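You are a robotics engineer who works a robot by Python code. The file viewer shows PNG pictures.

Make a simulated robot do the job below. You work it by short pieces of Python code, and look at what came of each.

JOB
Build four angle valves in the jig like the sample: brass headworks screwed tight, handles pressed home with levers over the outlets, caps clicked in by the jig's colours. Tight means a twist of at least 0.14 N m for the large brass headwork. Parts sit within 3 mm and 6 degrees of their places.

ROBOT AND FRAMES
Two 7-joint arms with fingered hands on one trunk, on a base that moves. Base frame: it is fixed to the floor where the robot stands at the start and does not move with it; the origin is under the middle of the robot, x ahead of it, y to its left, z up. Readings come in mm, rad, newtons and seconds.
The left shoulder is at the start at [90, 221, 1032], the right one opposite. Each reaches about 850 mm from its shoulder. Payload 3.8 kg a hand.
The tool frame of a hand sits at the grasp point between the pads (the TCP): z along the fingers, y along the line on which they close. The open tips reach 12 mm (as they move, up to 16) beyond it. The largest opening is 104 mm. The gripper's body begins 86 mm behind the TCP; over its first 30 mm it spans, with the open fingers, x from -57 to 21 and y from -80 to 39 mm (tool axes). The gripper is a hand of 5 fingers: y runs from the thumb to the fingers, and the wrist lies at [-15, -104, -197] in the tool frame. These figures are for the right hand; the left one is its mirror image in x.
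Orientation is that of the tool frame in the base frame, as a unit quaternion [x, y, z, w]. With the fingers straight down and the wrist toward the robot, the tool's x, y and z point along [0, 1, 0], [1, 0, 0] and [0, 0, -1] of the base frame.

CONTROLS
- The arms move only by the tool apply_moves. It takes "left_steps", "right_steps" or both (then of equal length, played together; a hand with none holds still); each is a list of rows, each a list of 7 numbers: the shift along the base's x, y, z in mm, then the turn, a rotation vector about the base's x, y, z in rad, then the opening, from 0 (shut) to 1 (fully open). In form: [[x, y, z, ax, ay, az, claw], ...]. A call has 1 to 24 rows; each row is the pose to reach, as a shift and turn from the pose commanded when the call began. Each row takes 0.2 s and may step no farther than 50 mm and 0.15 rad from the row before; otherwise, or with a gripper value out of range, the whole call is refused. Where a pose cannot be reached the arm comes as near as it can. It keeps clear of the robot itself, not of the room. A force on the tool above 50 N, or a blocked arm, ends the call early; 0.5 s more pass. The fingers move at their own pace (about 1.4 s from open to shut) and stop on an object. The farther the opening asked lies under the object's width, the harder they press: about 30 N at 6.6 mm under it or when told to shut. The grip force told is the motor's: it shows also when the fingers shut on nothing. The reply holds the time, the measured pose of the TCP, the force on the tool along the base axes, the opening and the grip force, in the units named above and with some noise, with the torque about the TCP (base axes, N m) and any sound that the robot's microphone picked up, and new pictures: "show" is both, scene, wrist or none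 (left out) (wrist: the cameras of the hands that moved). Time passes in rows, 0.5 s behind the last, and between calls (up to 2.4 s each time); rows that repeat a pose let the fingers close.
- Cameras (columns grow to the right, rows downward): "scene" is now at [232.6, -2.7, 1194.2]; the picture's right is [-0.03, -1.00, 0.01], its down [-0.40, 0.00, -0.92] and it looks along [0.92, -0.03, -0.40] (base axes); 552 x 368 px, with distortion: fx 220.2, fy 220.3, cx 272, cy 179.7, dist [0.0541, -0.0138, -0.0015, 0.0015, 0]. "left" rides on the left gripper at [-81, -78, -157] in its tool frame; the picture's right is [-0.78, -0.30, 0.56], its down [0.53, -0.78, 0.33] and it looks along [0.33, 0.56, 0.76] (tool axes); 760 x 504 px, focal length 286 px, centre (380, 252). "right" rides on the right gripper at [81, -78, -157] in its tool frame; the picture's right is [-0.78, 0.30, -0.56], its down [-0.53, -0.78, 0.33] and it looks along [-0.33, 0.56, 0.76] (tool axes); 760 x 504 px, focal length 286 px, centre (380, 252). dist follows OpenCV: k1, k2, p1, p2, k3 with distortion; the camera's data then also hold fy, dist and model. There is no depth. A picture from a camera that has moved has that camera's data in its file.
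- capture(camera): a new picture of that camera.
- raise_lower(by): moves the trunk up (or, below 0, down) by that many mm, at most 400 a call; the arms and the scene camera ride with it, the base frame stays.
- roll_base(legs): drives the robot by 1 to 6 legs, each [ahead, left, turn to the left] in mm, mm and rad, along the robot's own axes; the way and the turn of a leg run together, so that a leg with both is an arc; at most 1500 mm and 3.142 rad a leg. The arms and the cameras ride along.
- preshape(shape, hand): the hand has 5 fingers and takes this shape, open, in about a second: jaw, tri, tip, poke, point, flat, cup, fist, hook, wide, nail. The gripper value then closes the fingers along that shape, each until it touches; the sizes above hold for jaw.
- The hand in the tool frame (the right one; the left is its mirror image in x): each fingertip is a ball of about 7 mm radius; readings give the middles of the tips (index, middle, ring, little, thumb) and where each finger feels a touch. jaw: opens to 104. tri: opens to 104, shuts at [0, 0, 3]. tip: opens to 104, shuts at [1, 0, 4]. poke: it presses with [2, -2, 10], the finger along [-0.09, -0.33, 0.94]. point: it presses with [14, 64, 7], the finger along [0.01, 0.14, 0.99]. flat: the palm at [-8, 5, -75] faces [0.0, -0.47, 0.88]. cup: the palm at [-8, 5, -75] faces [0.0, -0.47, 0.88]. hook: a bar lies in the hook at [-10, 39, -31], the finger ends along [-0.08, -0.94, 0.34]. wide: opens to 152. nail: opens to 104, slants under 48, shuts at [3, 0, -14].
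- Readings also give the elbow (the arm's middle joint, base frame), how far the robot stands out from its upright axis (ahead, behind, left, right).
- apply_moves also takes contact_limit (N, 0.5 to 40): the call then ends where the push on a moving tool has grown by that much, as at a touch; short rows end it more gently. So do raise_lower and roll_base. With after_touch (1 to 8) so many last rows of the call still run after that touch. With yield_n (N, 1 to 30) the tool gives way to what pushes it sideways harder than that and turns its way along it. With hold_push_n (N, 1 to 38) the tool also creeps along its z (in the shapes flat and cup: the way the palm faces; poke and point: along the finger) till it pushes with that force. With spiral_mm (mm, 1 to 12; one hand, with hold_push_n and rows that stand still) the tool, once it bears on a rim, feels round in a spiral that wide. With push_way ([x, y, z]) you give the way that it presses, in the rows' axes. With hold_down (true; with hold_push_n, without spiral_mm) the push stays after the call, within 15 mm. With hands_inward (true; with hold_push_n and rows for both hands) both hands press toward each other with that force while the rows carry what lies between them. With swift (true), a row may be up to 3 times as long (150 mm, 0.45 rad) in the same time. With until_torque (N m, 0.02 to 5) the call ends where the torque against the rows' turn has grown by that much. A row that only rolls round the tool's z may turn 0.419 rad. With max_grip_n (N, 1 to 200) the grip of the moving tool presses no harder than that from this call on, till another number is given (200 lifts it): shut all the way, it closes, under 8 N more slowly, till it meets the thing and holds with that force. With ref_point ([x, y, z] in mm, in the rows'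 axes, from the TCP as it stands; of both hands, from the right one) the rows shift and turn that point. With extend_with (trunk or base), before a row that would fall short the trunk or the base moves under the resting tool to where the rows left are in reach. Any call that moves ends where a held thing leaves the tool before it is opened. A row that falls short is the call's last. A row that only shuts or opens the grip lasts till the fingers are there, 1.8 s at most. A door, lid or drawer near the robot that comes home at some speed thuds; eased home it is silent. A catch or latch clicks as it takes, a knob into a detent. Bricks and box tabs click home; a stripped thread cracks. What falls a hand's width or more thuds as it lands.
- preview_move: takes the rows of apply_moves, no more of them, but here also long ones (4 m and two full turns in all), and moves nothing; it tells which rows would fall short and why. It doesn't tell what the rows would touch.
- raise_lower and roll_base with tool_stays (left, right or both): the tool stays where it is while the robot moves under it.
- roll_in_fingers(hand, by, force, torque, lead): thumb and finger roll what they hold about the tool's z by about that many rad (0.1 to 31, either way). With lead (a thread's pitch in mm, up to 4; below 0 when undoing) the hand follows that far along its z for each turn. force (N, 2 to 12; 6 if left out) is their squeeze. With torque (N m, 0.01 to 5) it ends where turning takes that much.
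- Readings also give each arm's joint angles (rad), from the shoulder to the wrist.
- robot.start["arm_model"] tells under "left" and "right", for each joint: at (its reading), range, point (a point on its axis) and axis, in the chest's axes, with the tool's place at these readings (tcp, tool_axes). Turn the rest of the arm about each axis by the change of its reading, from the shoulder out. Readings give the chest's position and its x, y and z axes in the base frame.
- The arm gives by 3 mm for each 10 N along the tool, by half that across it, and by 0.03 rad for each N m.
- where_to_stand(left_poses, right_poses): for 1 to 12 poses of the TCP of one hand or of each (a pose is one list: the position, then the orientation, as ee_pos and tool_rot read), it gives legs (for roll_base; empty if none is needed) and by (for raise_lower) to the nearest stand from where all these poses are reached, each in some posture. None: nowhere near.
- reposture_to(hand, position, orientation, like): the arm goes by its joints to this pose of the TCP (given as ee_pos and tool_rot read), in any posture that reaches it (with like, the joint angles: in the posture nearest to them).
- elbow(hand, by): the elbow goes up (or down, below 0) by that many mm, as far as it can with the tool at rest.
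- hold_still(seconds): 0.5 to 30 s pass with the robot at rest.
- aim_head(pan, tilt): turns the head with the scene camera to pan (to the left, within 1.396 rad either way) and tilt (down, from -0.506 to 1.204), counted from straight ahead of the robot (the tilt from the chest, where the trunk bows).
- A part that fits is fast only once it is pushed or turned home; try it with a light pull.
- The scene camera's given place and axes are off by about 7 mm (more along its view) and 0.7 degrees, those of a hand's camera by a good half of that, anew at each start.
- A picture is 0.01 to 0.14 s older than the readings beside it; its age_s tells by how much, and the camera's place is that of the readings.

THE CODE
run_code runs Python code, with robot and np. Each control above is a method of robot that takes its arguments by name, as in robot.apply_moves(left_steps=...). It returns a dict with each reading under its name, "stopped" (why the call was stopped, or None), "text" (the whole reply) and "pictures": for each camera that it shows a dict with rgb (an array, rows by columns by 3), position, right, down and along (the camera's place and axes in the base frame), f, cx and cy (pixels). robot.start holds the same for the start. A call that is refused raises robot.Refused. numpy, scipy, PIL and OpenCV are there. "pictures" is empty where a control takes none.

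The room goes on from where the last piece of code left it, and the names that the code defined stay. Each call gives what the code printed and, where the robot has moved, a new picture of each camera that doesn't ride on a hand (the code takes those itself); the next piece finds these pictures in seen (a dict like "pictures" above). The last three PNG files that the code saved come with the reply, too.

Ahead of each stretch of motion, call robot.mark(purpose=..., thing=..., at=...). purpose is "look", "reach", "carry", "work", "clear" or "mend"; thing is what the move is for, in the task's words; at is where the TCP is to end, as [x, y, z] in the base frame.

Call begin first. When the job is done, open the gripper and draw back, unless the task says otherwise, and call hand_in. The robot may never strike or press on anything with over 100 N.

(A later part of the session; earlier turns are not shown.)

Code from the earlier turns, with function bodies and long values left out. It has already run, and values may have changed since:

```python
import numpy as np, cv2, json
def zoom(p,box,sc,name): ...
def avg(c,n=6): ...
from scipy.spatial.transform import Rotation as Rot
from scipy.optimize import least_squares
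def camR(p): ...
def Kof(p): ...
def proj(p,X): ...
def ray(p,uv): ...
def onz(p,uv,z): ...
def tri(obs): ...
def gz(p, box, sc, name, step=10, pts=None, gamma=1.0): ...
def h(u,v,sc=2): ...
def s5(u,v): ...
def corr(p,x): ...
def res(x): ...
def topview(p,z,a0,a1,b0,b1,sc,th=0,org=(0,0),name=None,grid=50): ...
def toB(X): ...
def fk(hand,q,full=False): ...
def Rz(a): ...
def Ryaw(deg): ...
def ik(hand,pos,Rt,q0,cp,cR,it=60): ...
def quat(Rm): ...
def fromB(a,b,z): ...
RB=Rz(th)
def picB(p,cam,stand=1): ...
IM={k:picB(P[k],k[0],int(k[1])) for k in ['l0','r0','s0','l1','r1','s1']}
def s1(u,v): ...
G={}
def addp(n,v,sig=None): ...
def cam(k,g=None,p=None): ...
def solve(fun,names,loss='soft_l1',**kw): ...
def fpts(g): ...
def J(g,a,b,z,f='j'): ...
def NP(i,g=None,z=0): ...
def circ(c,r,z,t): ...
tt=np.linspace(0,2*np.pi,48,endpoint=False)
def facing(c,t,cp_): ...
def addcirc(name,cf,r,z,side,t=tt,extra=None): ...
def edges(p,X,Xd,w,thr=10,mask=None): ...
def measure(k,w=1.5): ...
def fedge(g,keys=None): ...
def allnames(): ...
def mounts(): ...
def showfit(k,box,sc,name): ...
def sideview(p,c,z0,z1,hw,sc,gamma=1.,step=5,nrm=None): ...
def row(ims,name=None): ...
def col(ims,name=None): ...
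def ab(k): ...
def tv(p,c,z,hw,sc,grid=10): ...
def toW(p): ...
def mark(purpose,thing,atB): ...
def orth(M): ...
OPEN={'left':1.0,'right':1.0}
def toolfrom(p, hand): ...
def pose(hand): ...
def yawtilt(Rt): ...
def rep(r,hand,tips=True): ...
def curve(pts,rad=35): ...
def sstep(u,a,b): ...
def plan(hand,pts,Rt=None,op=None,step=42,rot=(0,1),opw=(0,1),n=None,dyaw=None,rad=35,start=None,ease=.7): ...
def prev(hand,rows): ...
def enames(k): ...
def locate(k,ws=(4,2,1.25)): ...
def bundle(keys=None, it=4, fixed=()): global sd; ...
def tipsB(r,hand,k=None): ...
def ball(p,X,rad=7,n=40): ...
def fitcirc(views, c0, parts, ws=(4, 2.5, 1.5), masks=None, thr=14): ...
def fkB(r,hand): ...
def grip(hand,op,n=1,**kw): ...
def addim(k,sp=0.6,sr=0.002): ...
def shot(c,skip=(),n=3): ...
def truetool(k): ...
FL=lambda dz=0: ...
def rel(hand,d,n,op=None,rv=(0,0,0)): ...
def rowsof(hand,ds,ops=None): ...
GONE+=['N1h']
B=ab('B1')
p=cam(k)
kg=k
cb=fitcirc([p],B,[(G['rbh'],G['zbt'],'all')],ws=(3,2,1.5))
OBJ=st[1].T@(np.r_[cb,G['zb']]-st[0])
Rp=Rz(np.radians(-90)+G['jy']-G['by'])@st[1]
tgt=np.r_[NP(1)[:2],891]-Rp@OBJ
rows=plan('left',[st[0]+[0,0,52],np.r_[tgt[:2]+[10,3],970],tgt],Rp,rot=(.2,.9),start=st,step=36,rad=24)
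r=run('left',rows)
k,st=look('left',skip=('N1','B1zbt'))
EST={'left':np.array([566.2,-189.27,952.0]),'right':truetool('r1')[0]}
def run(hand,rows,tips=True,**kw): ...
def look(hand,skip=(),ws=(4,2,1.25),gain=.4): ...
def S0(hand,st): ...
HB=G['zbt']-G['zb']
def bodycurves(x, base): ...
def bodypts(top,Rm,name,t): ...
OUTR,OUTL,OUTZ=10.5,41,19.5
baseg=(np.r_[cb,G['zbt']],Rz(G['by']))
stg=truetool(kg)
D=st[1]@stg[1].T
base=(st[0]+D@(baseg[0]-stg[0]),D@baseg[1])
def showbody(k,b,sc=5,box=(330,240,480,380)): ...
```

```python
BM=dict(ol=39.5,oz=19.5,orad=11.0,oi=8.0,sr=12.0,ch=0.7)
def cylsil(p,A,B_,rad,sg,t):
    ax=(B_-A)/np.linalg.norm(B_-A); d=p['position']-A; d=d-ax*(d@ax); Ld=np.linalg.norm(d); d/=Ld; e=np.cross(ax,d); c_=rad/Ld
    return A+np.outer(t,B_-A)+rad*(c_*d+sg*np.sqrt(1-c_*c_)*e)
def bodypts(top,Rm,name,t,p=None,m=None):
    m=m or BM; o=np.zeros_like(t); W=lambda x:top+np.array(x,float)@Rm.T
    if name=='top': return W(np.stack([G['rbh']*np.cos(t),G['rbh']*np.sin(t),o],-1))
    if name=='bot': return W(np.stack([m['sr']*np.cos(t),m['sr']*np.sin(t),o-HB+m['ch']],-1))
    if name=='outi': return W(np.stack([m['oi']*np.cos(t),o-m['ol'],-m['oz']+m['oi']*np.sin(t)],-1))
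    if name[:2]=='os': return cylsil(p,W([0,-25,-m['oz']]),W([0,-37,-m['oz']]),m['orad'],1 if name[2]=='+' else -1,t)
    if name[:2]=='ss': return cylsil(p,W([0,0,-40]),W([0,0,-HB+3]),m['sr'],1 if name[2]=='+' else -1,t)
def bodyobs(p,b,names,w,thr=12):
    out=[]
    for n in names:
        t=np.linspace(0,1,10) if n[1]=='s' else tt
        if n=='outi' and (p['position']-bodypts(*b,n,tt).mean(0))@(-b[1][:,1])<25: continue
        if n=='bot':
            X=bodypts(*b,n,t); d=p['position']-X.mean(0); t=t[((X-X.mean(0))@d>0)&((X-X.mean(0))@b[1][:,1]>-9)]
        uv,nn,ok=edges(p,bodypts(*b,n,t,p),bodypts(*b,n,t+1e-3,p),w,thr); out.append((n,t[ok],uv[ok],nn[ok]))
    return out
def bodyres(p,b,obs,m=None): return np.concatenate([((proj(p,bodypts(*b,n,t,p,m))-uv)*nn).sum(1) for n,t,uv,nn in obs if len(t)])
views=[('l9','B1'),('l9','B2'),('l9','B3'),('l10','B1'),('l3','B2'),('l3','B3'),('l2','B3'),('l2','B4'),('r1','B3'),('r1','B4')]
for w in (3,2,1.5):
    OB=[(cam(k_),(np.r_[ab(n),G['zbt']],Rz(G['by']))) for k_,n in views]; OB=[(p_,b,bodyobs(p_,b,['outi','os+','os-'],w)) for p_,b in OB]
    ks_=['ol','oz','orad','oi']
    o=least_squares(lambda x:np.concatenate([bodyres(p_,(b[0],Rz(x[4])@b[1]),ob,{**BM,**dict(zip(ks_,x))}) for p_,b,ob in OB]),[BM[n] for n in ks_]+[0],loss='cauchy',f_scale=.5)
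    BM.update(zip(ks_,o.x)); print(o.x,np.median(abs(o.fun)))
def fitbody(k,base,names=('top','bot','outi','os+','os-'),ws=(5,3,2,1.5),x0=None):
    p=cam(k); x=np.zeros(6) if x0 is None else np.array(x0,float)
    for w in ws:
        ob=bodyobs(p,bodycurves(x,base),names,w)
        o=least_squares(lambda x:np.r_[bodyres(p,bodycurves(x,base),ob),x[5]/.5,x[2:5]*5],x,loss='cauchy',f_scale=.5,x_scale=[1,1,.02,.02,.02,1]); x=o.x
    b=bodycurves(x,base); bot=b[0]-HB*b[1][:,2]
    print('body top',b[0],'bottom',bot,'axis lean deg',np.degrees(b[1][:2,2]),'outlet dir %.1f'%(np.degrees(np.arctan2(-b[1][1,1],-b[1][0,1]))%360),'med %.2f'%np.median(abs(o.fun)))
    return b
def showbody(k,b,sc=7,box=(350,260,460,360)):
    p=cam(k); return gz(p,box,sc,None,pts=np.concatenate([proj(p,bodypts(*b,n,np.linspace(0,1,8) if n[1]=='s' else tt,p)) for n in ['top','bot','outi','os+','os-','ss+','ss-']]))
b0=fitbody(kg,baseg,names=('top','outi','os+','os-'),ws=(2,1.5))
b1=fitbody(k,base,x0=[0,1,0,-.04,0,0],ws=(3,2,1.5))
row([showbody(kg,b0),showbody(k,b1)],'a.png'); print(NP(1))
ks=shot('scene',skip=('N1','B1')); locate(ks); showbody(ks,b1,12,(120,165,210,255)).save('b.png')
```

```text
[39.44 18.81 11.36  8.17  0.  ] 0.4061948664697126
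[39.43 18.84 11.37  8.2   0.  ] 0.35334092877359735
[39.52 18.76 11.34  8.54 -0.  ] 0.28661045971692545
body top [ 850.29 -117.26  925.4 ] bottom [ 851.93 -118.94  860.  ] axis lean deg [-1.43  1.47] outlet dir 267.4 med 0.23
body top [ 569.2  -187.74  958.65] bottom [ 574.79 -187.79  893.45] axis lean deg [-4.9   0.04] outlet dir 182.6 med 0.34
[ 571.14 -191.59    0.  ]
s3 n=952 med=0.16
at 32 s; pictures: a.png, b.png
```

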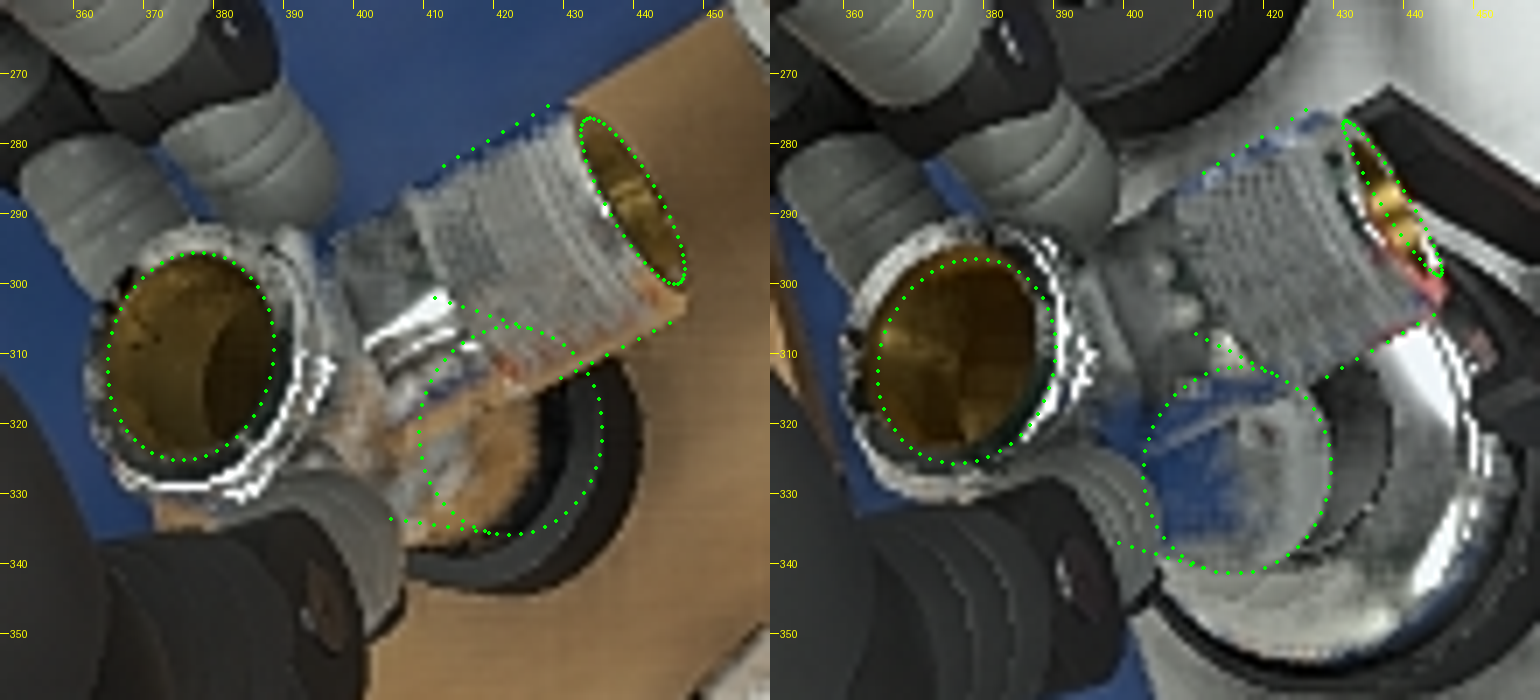

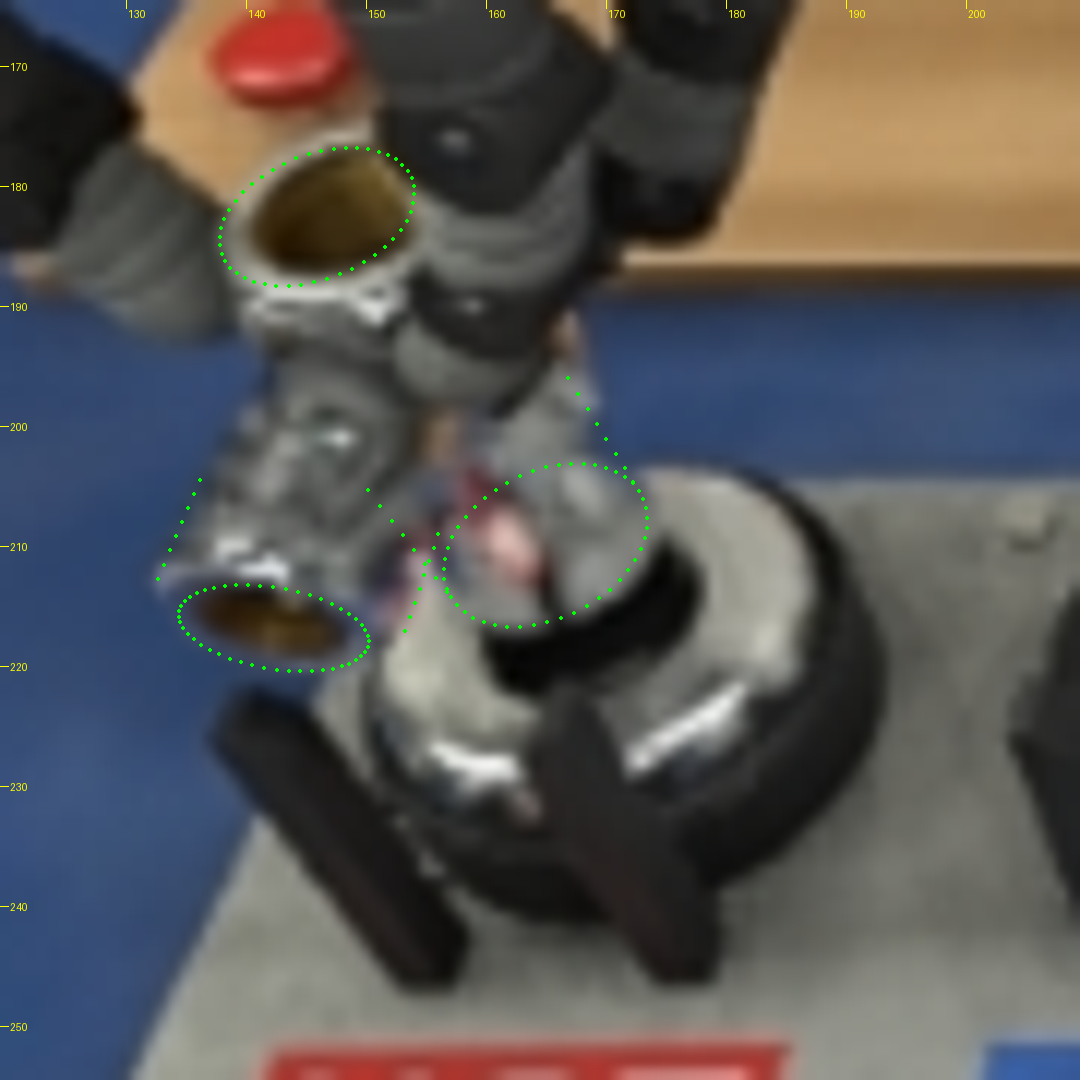

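```python
def chroma(p):
    a=p['rgb'].astype(np.float32); c=(a[...,0]-a[...,2])/(a[...,0]+a[...,2]+12); q=dict(p)
    q['rgb']=np.stack([np.clip(c*200,0,70)+.25*(255-a[...,2])]*3,-1); return q
def bodyobs(p,b,names,w,thr=12):
    out=[]; pc=chroma(p)
    for n in names:
        t=np.linspace(0,1,10) if n[1]=='s' else tt
        if n=='outi' and (p['position']-bodypts(*b,n,tt).mean(0))@(-b[1][:,1])<15: continue
        if n=='bot':
            X=bodypts(*b,n,t); d=p['position']-X.mean(0); t=t[((X-X.mean(0))@d>0)&((X-X.mean(0))@b[1][:,1]>-11)]
        uv,nn,ok=edges(pc if n=='top' else p,bodypts(*b,n,t,p),bodypts(*b,n,t+1e-3,p),w,thr); out.append((n,t[ok],uv[ok],nn[ok]))
    return out
def fitbody(ks_,base,names=('top','bot','outi','os+','os-'),ws=(4,3,2,1.5),x0=None,sz=1.):
    ps=[cam(k) for k in ks_]; x=np.zeros(6) if x0 is None else np.array(x0,float)
    for w in ws:
        obs=[bodyobs(p,bodycurves(x,base),names if p['cam']!='s' else [n for n in names if n in('top','bot')],w if p['cam']!='s' else min(w,2)) for p in ps]
        o=least_squares(lambda x:np.r_[np.concatenate([bodyres(p,bodycurves(x,base),ob) for p,ob in zip(ps,obs)]),x[5]/sz,x[2:5]*5],x,loss='cauchy',f_scale=.6,x_scale=[1,1,.02,.02,.02,1]); x=o.x
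    b=bodycurves(x,base); bot=b[0]-HB*b[1][:,2]
    print('body top',b[0],'bottom',bot,'axis lean deg',np.degrees(b[1][:2,2]),'outlet dir %.1f'%(np.degrees(np.arctan2(-b[1][1,1],-b[1][0,1]))%360),'med %.2f'%np.median(abs(o.fun)))
    return b
b1=fitbody([k,ks],base,x0=[1.2,0,0,-.05,0,0],ws=(3,2,1.5))
row([showbody(k,b1),showbody(ks,b1,8,(120,165,210,255))],'a.png')
```

```text
body top [ 570.56 -189.93  958.1 ] bottom [ 573.99 -188.36  892.77] axis lean deg [-3.01 -1.37] outlet dir 178.8 med 0.45
at 32 s; pictures: a.png
```

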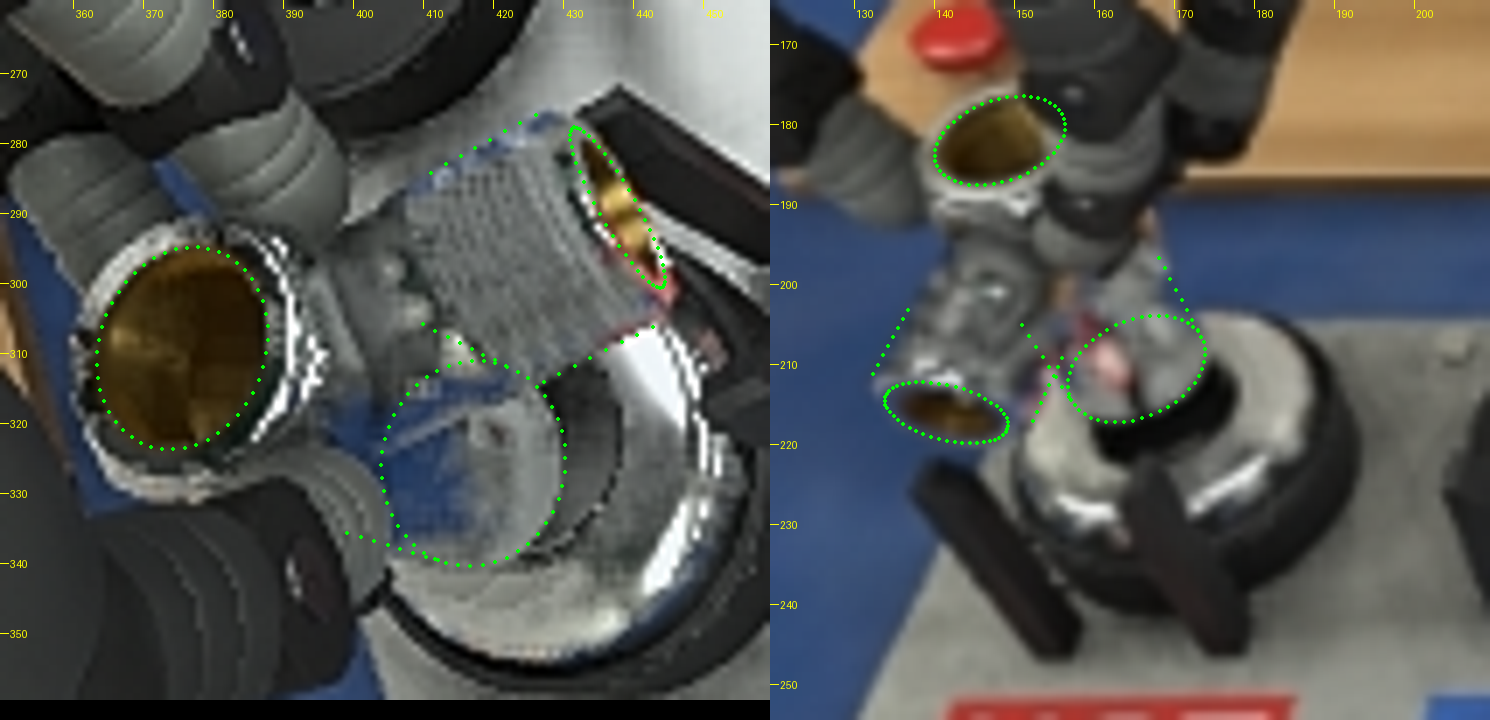

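```python
def align(hand,st,objp,objR,tgtp,tgtR,frac=1.0):
    # shift and turn of the TCP that brings the held thing's point and axes to the target
    rv=Rot.from_matrix(tgtR@objR.T).as_rotvec()*frac; D=Rot.from_rotvec(rv).as_matrix()
    tcp=np.array(tgtp)-D@(np.array(objp)-st[0]); return tcp-EST[hand],rv
ROUT=Rz(np.radians(-90)+G['jy'])
bot=b1[0]-HB*b1[1][:,2]
d,rv=align('left',st,bot,b1[1],np.r_[NP(1)[:2],G['zj']],ROUT); print(d,np.degrees(rv))
zs=[-3,-6,-11,-16,-21,-26,-30,d[2],d[2]-3]
ds=[[*(d[:2]*min(1,(i+1)/2)),z,*(rv*min(1,(i+1)/2))] for i,z in enumerate(zs)]
mark('carry','valve body',EST['left']+d); r=run('left',rowsof('left',ds),contact_limit=4)
st0=st; k,st=look('left',skip=('N1',)); ks=shot('scene',skip=('N1',)); locate(ks)
def carried(b,s0,s1): D=s1[1]@s0[1].T; return (s1[0]+D@(b[0]-s0[0]),D@b[1])
b2=fitbody([k,ks],carried(b1,st0,st),names=('top','outi','os+','os-'),ws=(2,1.5))
row([showbody(k,b2),showbody(ks,b2,8,(130,175,220,265))],'a.png')
```

```text
[  1.07  -1.87 -32.71] [-1.39  3.    0.88]
left t=34.1 stop=stopped in row 9 (left hand): the force on the tool changed by as much as was asked; the commanded pose now lies on the row's line, as far along as the tool got pos [ 567.4  -192.39  919.18] read [ 567.9  -191.65  918.4 ] yaw -88.9 tilt [-2.78 -1.02] F [ 0.67  0.05 -1.8 ] T [-0.    0.02  0.01] w 18.2 g 15.4
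   tips [[-9.1, 11.9, 4.2], [9.3, 16.9, 2.7], [25.0, -4.2, -64.3], [37.5, -5.6, -69.7], [-0.4, -19.2, 2.3]] q [1.255, 1.077, -0.635, 2.093, 1.941, -1.518, -0.559]
   > left_touch: [[-6.3, 10.2, 4.4], [8.4, 12.2, 2.4], -, -, [2.2, -13.9, 3.2]]
   > left joints allow a turn about the tool's z of: [2.618, -3.84]
   > stopped in row 9 (left hand): the force on the tool changed by as much as was asked; the commanded pose now lies on the row's line, as far along as the tool got
   fk [ 567.25 -190.57  918.89] expected [ 567.27 -191.14  918.97]
l12 n=504 med=0.13 tcp by picture minus by arm [-0.31  1.57  0.1 ]
   true [ 567.1  -190.82  919.28] yaw -88.9 tilt [-2.82 -1.01] dev [-0.18  0.32  0.31]
s4 n=933 med=0.15
body top [ 571.19 -191.06  925.03] bottom [ 568.96 -192.68  859.64] axis lean deg [1.95 1.42] outlet dir 179.6 med 0.29
at 34 s; pictures: scene, a.png
```

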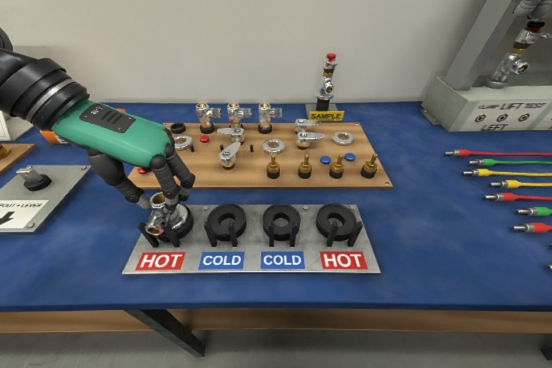

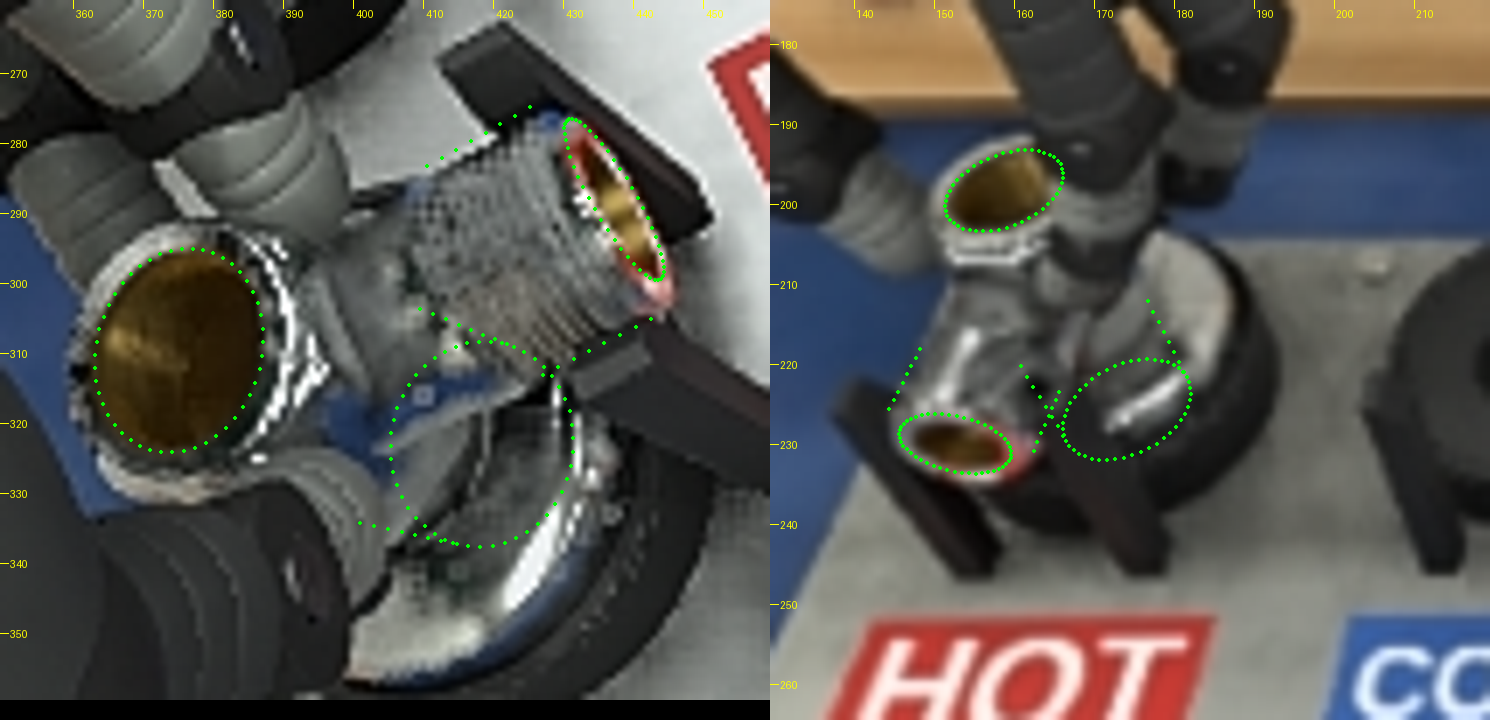

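```python
GONE+=['N1o']
def release(hand,op,n=1): return [[0,0,0,0,0,0,op]]*n
mark('clear','valve body',EST['left']+[0,0,40])
Fc=ab('F1'); tgt=np.r_[Fc,897]
OPEN['left']=.42
rows=release('left',.42)+plan('left',[EST['left']+[0,0,48],np.r_[Fc-[6,0],965],tgt],-10,.66,rot=(.15,.75),opw=(.15,.6),start=S0('left',st),step=44,rad=30); prev('left',rows)
r=run('left',rows[:1],tips=False)
mark('reach','flange',tgt); r=run('left',rows[1:])
k,st=look('left',skip=('F1',)); Fn=fitcirc([cam(k)],Fc,FL(),ws=(3,2,1.5)); print(Fn-Fc)
showfit(k,(0,0,760,504),2,'a.png')
```

```text
preview: 21 every row is in reach
left fingertips at the last pose, as now bent (base frame): [[804.0, 160.0, 892.0], [804.0, 178.0, 893.0], [780.0, 190.0, 961.0], [775.0, 201.0, 966.0], [770.0, 162.0, 893.0]]
left t=35.8 stop=None pos [ 567.69 -192.41  918.77] read [ 568.21 -191.67  918.  ] yaw -88.9 tilt [-2.79 -1.03] F [-0.31  0.56 -0.9 ] T [ 0.01 -0.    0.  ] w 43.1 g 0.0
   > left_mean force: [-0.26, -0.2, 0.05]
   > right_mean force: [0.18, 0.08, 0.03]
   > left joints allow a turn about the tool's z of: [2.618, -3.84]
   fk [ 567.25 -190.57  918.86] expected [ 567.2  -191.01  919.1 ]
left t=40.2 stop=None pos [ 793.27 -143.09  897.42] read [ 794.89 -142.03  896.2 ] yaw -10.1 tilt [ 0.36 -0.04] F [-0.35 -0.61 -0.3 ] T [-0.01  0.06 -0.03] w 68.5 g 0.1
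   tips [[-9.2, 40.7, 3.5], [8.5, 41.1, 3.4], [24.9, -7.1, -54.3], [36.3, -7.5, -61.8], [-0.2, -42.1, 2.8]] q [1.487, 0.831, -0.911, 1.682, 1.014, -1.403, 0.52]
   > left joints allow a turn about the tool's z of: [1.745, -2.269]
   fk [ 793.83 -139.71  896.92] expected [ 793.49 -140.37  897.  ]
l13 n=198 med=0.15 tcp by picture minus by arm [ 0.03  0.11 -0.63]
   true [ 793.3  -142.98  896.79] yaw -10.1 tilt [0.41 0.1 ] dev [-0.19 -2.61 -0.21]
fit [ 793.4  -140.41] n 74 med 0.28
[-0.09 -0.05]
at 40 s; pictures: scene, a.png
```

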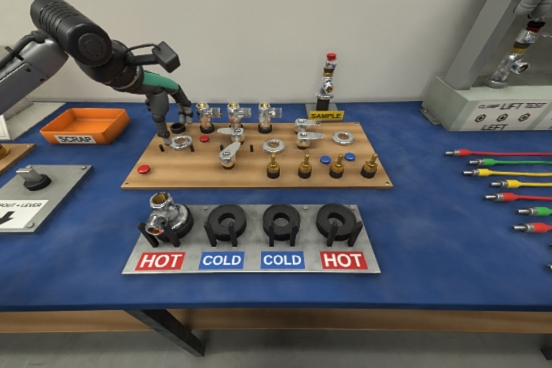

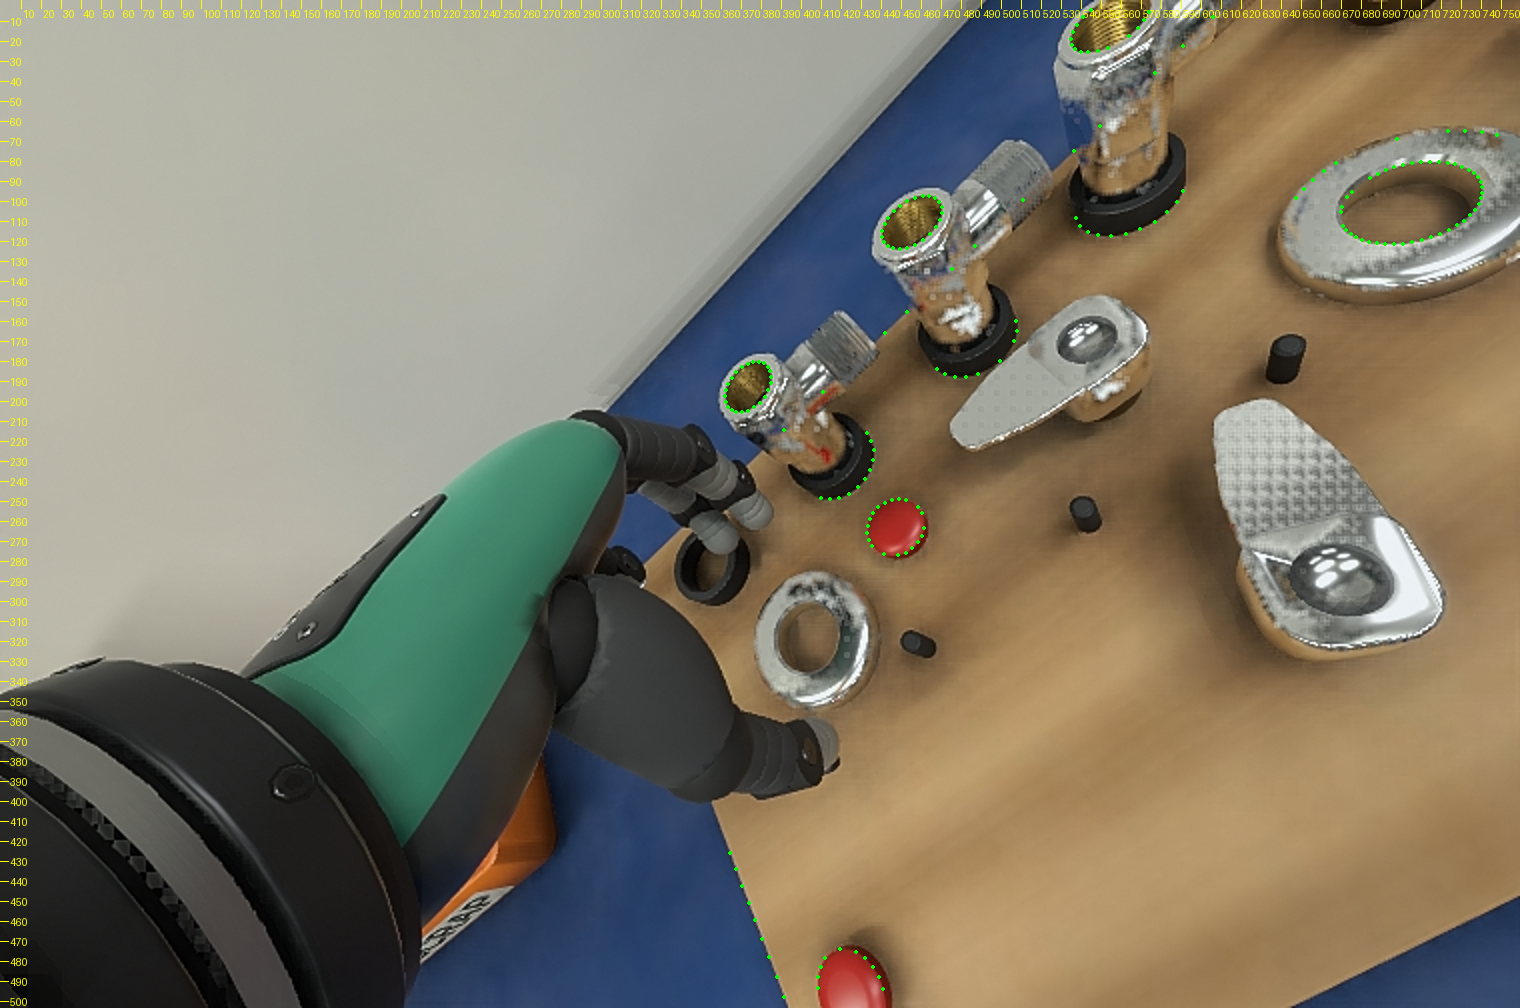

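```python
EST['left']=EST['left']+.5*(st[0]-EST['left'])
tgt=np.r_[Fn+[0.8,0],871.3]; mark('reach','flange',tgt)
rows=plan('left',[tgt],-10,start=S0('left',st),step=9,ease=.9); rows+= [rows[-1][:6]+[0.0]]*2
r=run('left',rows,max_grip_n=10)
GONE.append('F1')
k,st=look('left'); cf_=fitcirc([cam(k)],Fn,FL(),ws=(3,2,1.5))
OBJ=st[1].T@(np.r_[cf_,G['zb']]-st[0]); print(OBJ)
gz(IM[k],(320,230,480,390),5,'a.png')
```

```text
left t=43.1 stop=None pos [ 794.2  -140.54  871.03] read [ 794.67 -138.82  869.5 ] yaw -10.1 tilt [-0.09 -0.02] F [ 0.71  0.15 -0.7 ] T [ 0.02 -0.01  0.02] w 44.2 g 10.2
   tips [[-9.1, 27.3, 3.8], [8.8, 27.3, 3.8], [24.8, -7.1, -57.9], [36.2, -7.0, -65.3], [0.4, -32.5, 2.8]] q [1.452, 0.848, -0.944, 1.682, 1.005, -1.347, 0.525]
   > left_mean force: [-0.09, 0.29, 0.31]
   > left_touch: [[-7.9, 22.7, 4.0], [6.9, 21.8, 4.2], -, -, [-0.1, -26.9, 2.9]]
   > right_mean force: [0.24, -0.18, 0.41]
   > left joints allow a turn about the tool's z of: [1.745, -2.269]
   fk [ 794.17 -137.86  870.35] expected [ 794.2  -140.41  871.3 ]
l14 n=157 med=0.15 tcp by picture minus by arm [ 0.03  0.67 -0.03]
   true [ 794.23 -139.87  870.99] yaw -10.0 tilt [-0.14  0.11] dev [ 0.03  0.55 -0.31]
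fit [ 792.85 -140.65] n 78 med 0.48
[-1.02 -1.19 11.94]
at 43 s; pictures: scene, a.png
```

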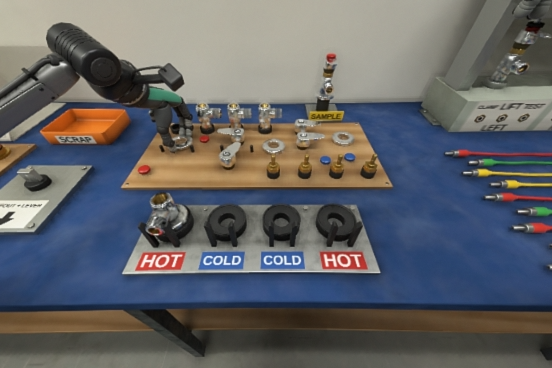

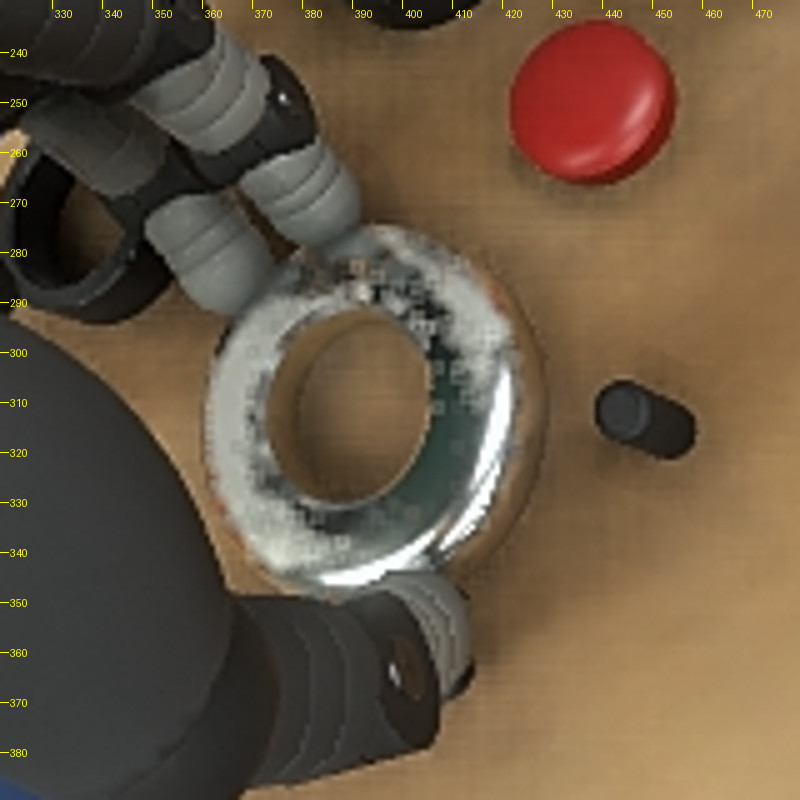

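```python
def carry_flange(hand,st,OBJ,i,yaw,zc=940):
    tgt=np.r_[NP(i)[:2],G['zh']+10]-Ryaw(yaw)@OBJ
    rows=plan(hand,[np.r_[EST[hand][:2],zc],np.r_[tgt[:2]+[6,0],zc],tgt],yaw,rot=(.22,.8),start=S0(hand,st),step=36,rad=32); t=prev(hand,rows)
    assert 'every row is in reach' in t
    mark('carry','flange',tgt); r=run(hand,rows)
    k,st=look(hand,skip=('N%d'%i,),gain=.7); X=st[0]+st[1]@OBJ
    c=fitcirc([cam(k)],X[:2],FL(X[2]-G['zb']),ws=(3,2,1.5)); print('off',c-NP(i)[:2],'z',X[2])
    return k,st,c,X[2]
k,st,c,z=carry_flange('left',st,OBJ,2,-78)
p=cam(k); gz(p,(280,200,520,420),5,'a.png',pts=proj(p,circ(c,G['rfh'],G['zfh']+z-G['zb'],tt)))
```

```text
preview: 18 every row is in reach
left fingertips at the last pose, as now bent (base frame): [[643.0, -71.0, 891.0], [657.0, -60.0, 891.0], [651.0, -23.0, 954.0], [660.0, -16.0, 960.0], [616.0, -16.0, 892.0]]
left t=47.0 stop=None pos [ 570.15 -277.41  894.43] read [ 571.65 -277.22  894.2 ] yaw -78.0 tilt [-0.55 -0.04] F [ 0.   0.  -0.4] T [-0.03  0.01  0.  ] w 42.8 g 10.4
   tips [[-8.5, 28.5, 4.2], [9.1, 26.3, 4.3], [25.3, -5.2, -64.7], [37.2, -4.9, -70.1], [0.6, -32.5, 3.0]] q [1.325, 0.895, -0.815, 2.197, 1.607, -1.384, -0.169]
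   > left_touch: [[-8.6, 23.4, 4.2], [7.3, 22.5, 4.7], -, -, [0.5, -28.5, 2.4]]
   > left joints allow a turn about the tool's z of: [2.967, -3.491]
   fk [ 570.56 -276.1   892.25] expected [ 571.99 -278.33  895.88]
l15 n=427 med=0.10 tcp by picture minus by arm [1.13 1.04 1.05]
   true [ 571.28 -276.37  895.49] yaw -78.0 tilt [-0.64 -0.18] dev [-0.7   1.96 -0.4 ]
fit [ 570.26 -275.  ] n 66 med 0.26
off [-0.48  2.37] z 883.5622288077285
at 47 s; pictures: scene, a.png
```

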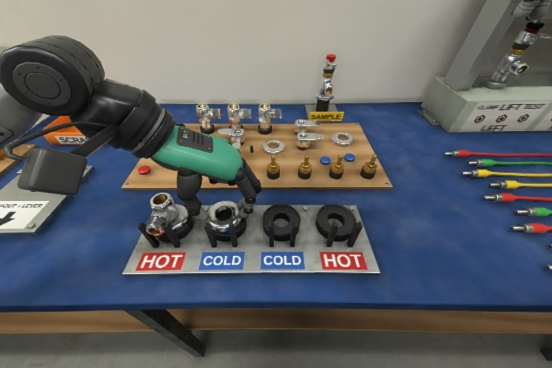

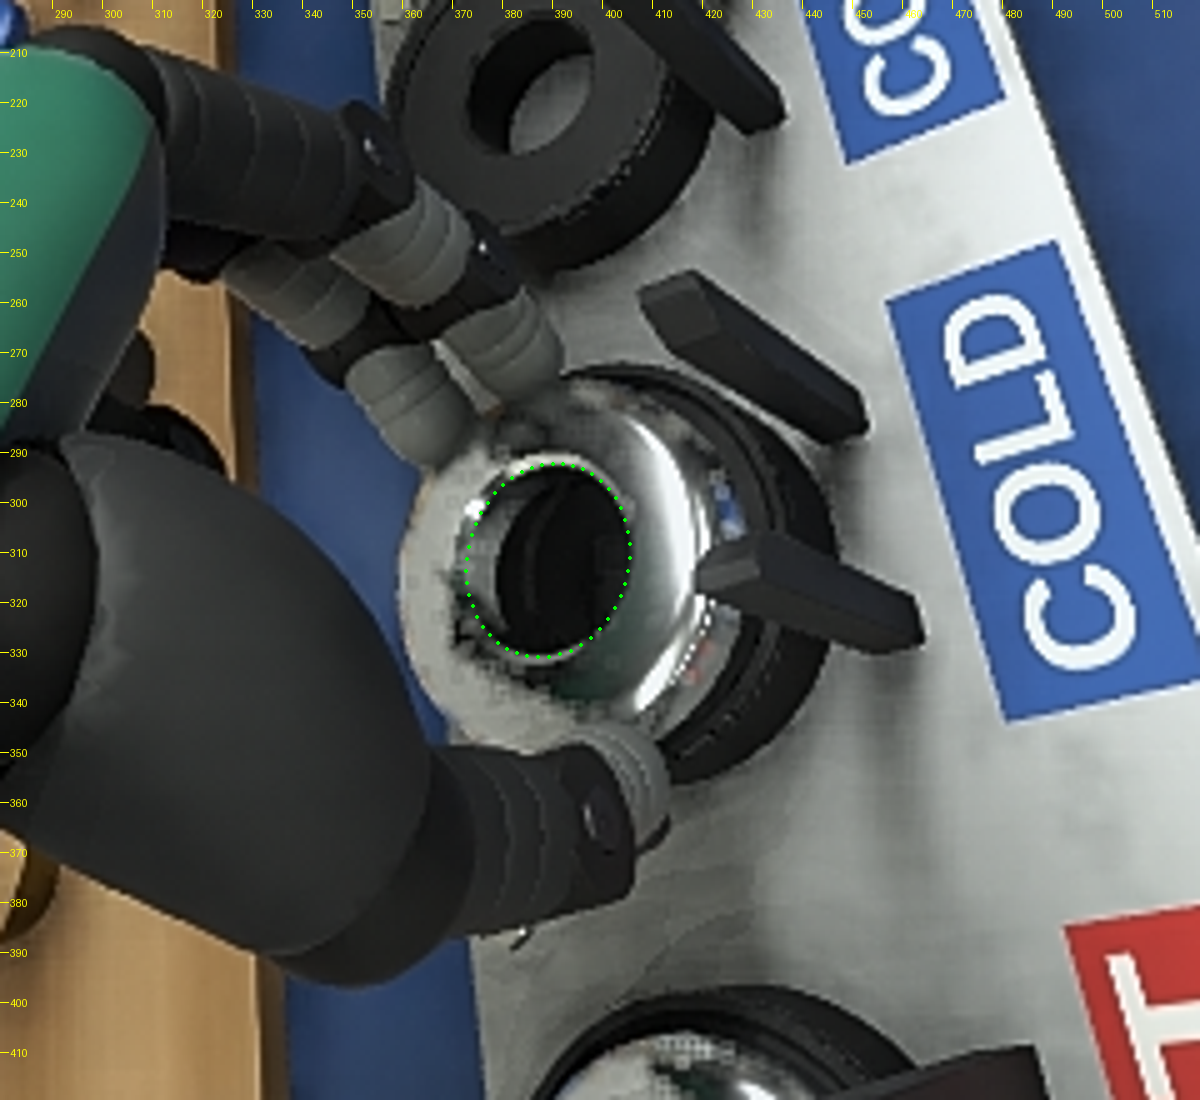

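```python
def seat_flange(hand,st,c,z,i,OBJ):
    d=np.r_[NP(i)[:2]-c,876.3-z]+(st[0]-EST[hand])
    mark('carry','flange',EST[hand]+d)
    r=run(hand,rowsof(hand,[[*d[:2],d[2]*.45],[*d[:2],d[2]*.85],[*d[:2],d[2]-1.5]]),contact_limit=3)
    k,st=look(hand,skip=('N%d'%i,)); X=st[0]+st[1]@OBJ
    c=fitcirc([cam(k)],NP(i)[:2],FL(X[2]-G['zb']),ws=(3,2,1.5)); off=c-NP(i)[:2]; print('off',off,'z',X[2])
    if np.linalg.norm(off)<1.3:
        mark('clear','flange',EST[hand]+[0,0,1.5])
        r=run(hand,rowsof(hand,[[0,0,.5],[0,0,1],[0,0,1.5]],[.56,.6,.6]))
        k,st=look(hand,skip=('N%d'%i,)); c=fitcirc([cam(k)],NP(i)[:2],FL(G['zh']-G['zb']),ws=(3,2,1.5)); print('released, off',c-NP(i)[:2])
    p=cam(k); gz(p,(320,230,480,390) if hand=='left' else (280,230,440,390),6,'a.png',gamma=.7,pts=np.concatenate([proj(p,circ(NP(i),G['rfh'],G['zfh']+G['zh']-G['zb'],tt))]))
    return k,st,c,X[2]
k,st,c,z=seat_flange('left',st,c,z,2,OBJ)
```

```text
left t=48.3 stop=stopped in row 3 (left hand): the force on the tool changed by as much as was asked; the commanded pose now lies on the row's line, as far along as the tool got pos [ 572.35 -278.71  888.85] read [ 572.24 -279.51  888.3 ] yaw -78.0 tilt [-0.56 -0.07] F [-0.2   0.84 -0.4 ] T [ 0.04 -0.01 -0.01] w 42.8 g 9.6
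   tips [[-8.2, 27.4, 3.7], [9.1, 26.3, 4.3], [25.3, -5.2, -64.7], [37.2, -4.9, -70.1], [-0.6, -32.2, 3.4]] q [1.318, 0.89, -0.822, 2.194, 1.595, -1.377, -0.175]
   > left_touch: [[-7.6, 23.2, 4.5], [8.0, 22.1, 4.9], -, -, [0.4, -27.4, 3.2]]
   > left joints allow a turn about the tool's z of: [2.967, -3.491]
   > stopped in row 3 (left hand): the force on the tool changed by as much as was asked; the commanded pose now lies on the row's line, as far along as the tool got
   fk [ 571.81 -278.06  888.07] expected [ 571.76 -278.74  888.51]
l16 n=425 med=0.11 tcp by picture minus by arm [ 0.22  0.23 -0.16]
   true [ 572.57 -278.48  888.69] yaw -78.0 tilt [-0.64 -0.25] dev [0.81 0.26 0.18]
fit [ 571.54 -276.91] n 66 med 0.50
off [0.81 0.47] z 876.7622518975329
left t=50.1 stop=None pos [ 572.1  -278.76  890.29] read [ 572.41 -277.21  891.6 ] yaw -77.9 tilt [-0.62 -0.11] F [ 0.26 -0.97 -0.8 ] T [ 0.    0.   -0.01] w 63.6 g 0.1
   tips [[-8.2, 38.0, 3.6], [9.3, 38.3, 3.9], [24.4, -7.2, -56.1], [36.4, -8.3, -62.8], [-1.0, -39.4, 3.0]] q [1.319, 0.892, -0.819, 2.194, 1.6, -1.381, -0.175]
   > left joints allow a turn about the tool's z of: [2.967, -3.491]
   fk [ 571.38 -276.79  889.04] expected [ 572.09 -278.64  890.08]
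l17 n=431 med=0.12 tcp by picture minus by arm [0.19 1.37 0.4 ]
   true [ 572.3  -277.39  890.69] yaw -77.9 tilt [-0.61 -0.19] dev [0.21 1.25 0.61]
fit [ 571.45 -277.46] n 69 med 0.39
released, off [ 0.71 -0.09]
at 50 s; pictures: scene, a.png
```

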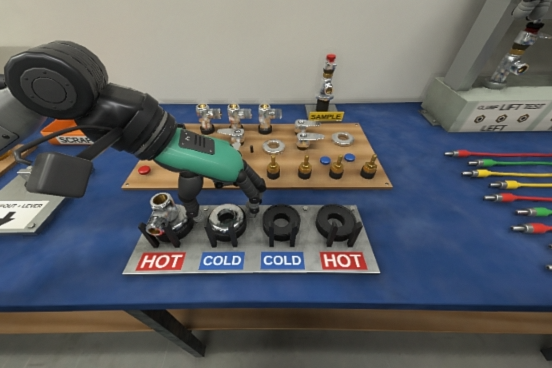

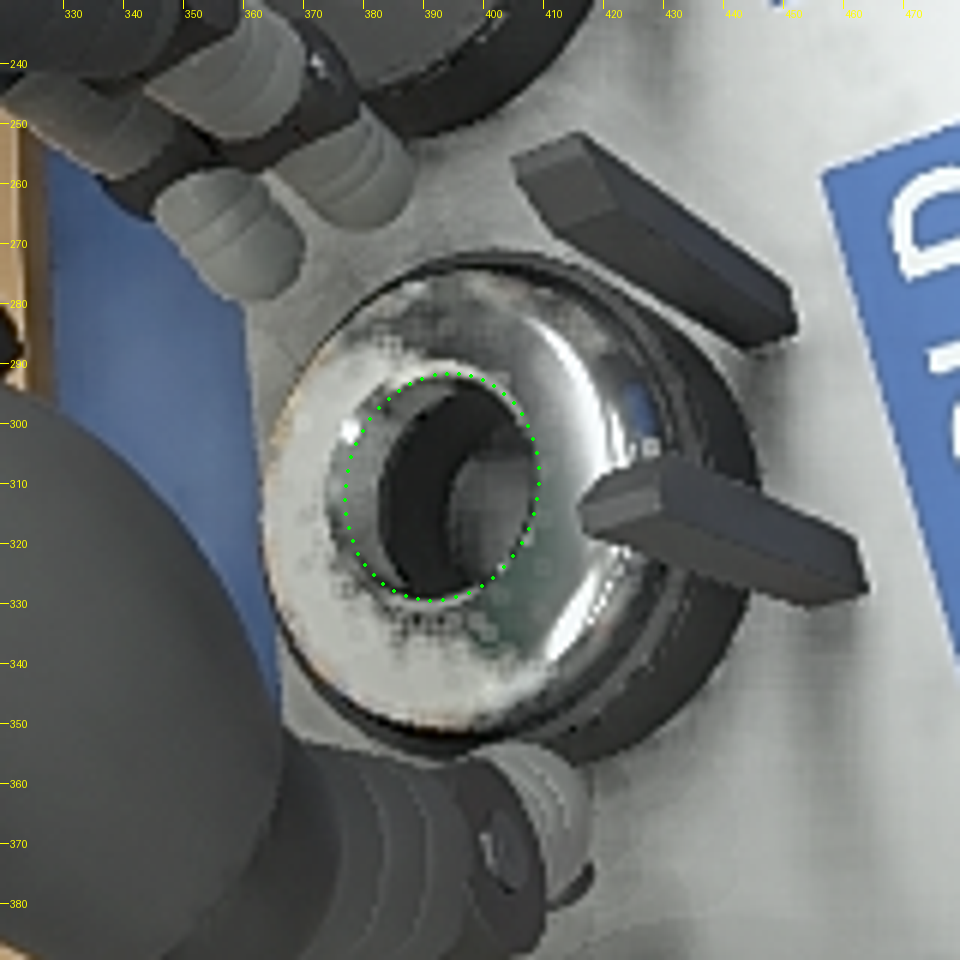

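```python
bundle(it=2)
GONE+=['N2h','N2o']
def to_body(name,st):
    B=ab(name); tgt=np.r_[B,946]
    rows=plan('left',[np.r_[EST['left'][:2],955],np.r_[B-[25,0],968],tgt],0,.45,rot=(.2,.9),opw=(.25,.7),start=S0('left',st),step=44); t=prev('left',rows)
    assert 'every row is in reach' in t
    mark('reach','valve body',tgt); r=run('left',rows)
    k,st=look('left',gain=.7); cb=fitcirc([chroma(cam(k))],B,[(G['rbh'],G['zbt'],'all')],ws=(3,2,1.5)); print(cb-B)
    return k,st,cb
def grab_body(name,st,cb):
    tgt=np.r_[cb-[.3,0],920]; mark('reach','valve body',tgt)
    rows=plan('left',[tgt],0,start=S0('left',st),step=12); rows+=[rows[-1][:6]+[0.0]]*3
    r=run('left',rows,max_grip_n=15); GONE.append(name+'zbt')
    k,st=look('left'); cb=fitcirc([chroma(cam(k))],cb,[(G['rbh'],G['zbt'],'all')],ws=(3,2,1.5))
    print('in tool',st[1].T@(np.r_[cb,G['zbt']]-st[0]))
    return k,st,(np.r_[cb,G['zbt']],Rz(G['by']))
k,st,cb=to_body('B4',st); showfit(k,(0,0,760,504),2,'a.png')
```

```text
l [-1.23 -4.12 -2.21  5.48 -1.76 -3.36] [0.48 0.43 0.61 1.06 0.78 1.35]
r [-1.56  1.85 -0.64 -2.56  4.52 -0.89] [0.99 0.82 0.89 1.68 1.55 1.87]
s [ 4.57 -3.36 -0.62  0.78  5.67  1.76] [0.7  0.71 0.8  1.07 1.63 1.45]
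{'ja': (569.8, 0.5), 'jb': (-320.71, 0.43), 'zj': (859.03, 0.7), 'zb': (858.88, 0.7), 'sp': (85.88, 0.11)}
preview: 17 every row is in reach
left fingertips at the last pose, as now bent (base frame): [[952.0, 14.0, 943.0], [945.0, 31.0, 943.0], [897.0, 29.0, 1004.0], [892.0, 39.0, 1010.0], [877.0, -6.0, 944.0]]
left t=54.1 stop=None pos [ 848.55 -332.22  944.84] read [ 849.65 -332.07  945.5 ] yaw 0.1 tilt [-0.05  0.36] F [0.  0.  0.1] T [ 0.    0.   -0.03] w 45.9 g 0.0
   tips [[-9.2, 29.6, 3.6], [9.1, 30.4, 4.1], [25.4, -7.2, -54.9], [36.1, -8.1, -61.9], [0.0, -31.9, 2.8]] q [1.805, 0.194, -1.126, 1.134, 0.838, -1.515, 0.815]
   > left joints allow a turn about the tool's z of: [1.222, -0.873]
   fk [ 848.63 -330.32  944.91] expected [ 849.44 -332.63  946.  ]
l18 n=140 med=0.14 tcp by picture minus by arm [ 1.08 -0.09  1.15]
   true [ 849.63 -332.3   945.99] yaw 0.1 tilt [-0.41  0.31] dev [ 0.19  0.33 -0.01]
fit [ 849.61 -332.38] n 60 med 0.12
[0.18 0.25]
at 54 s; pictures: scene, a.png
```

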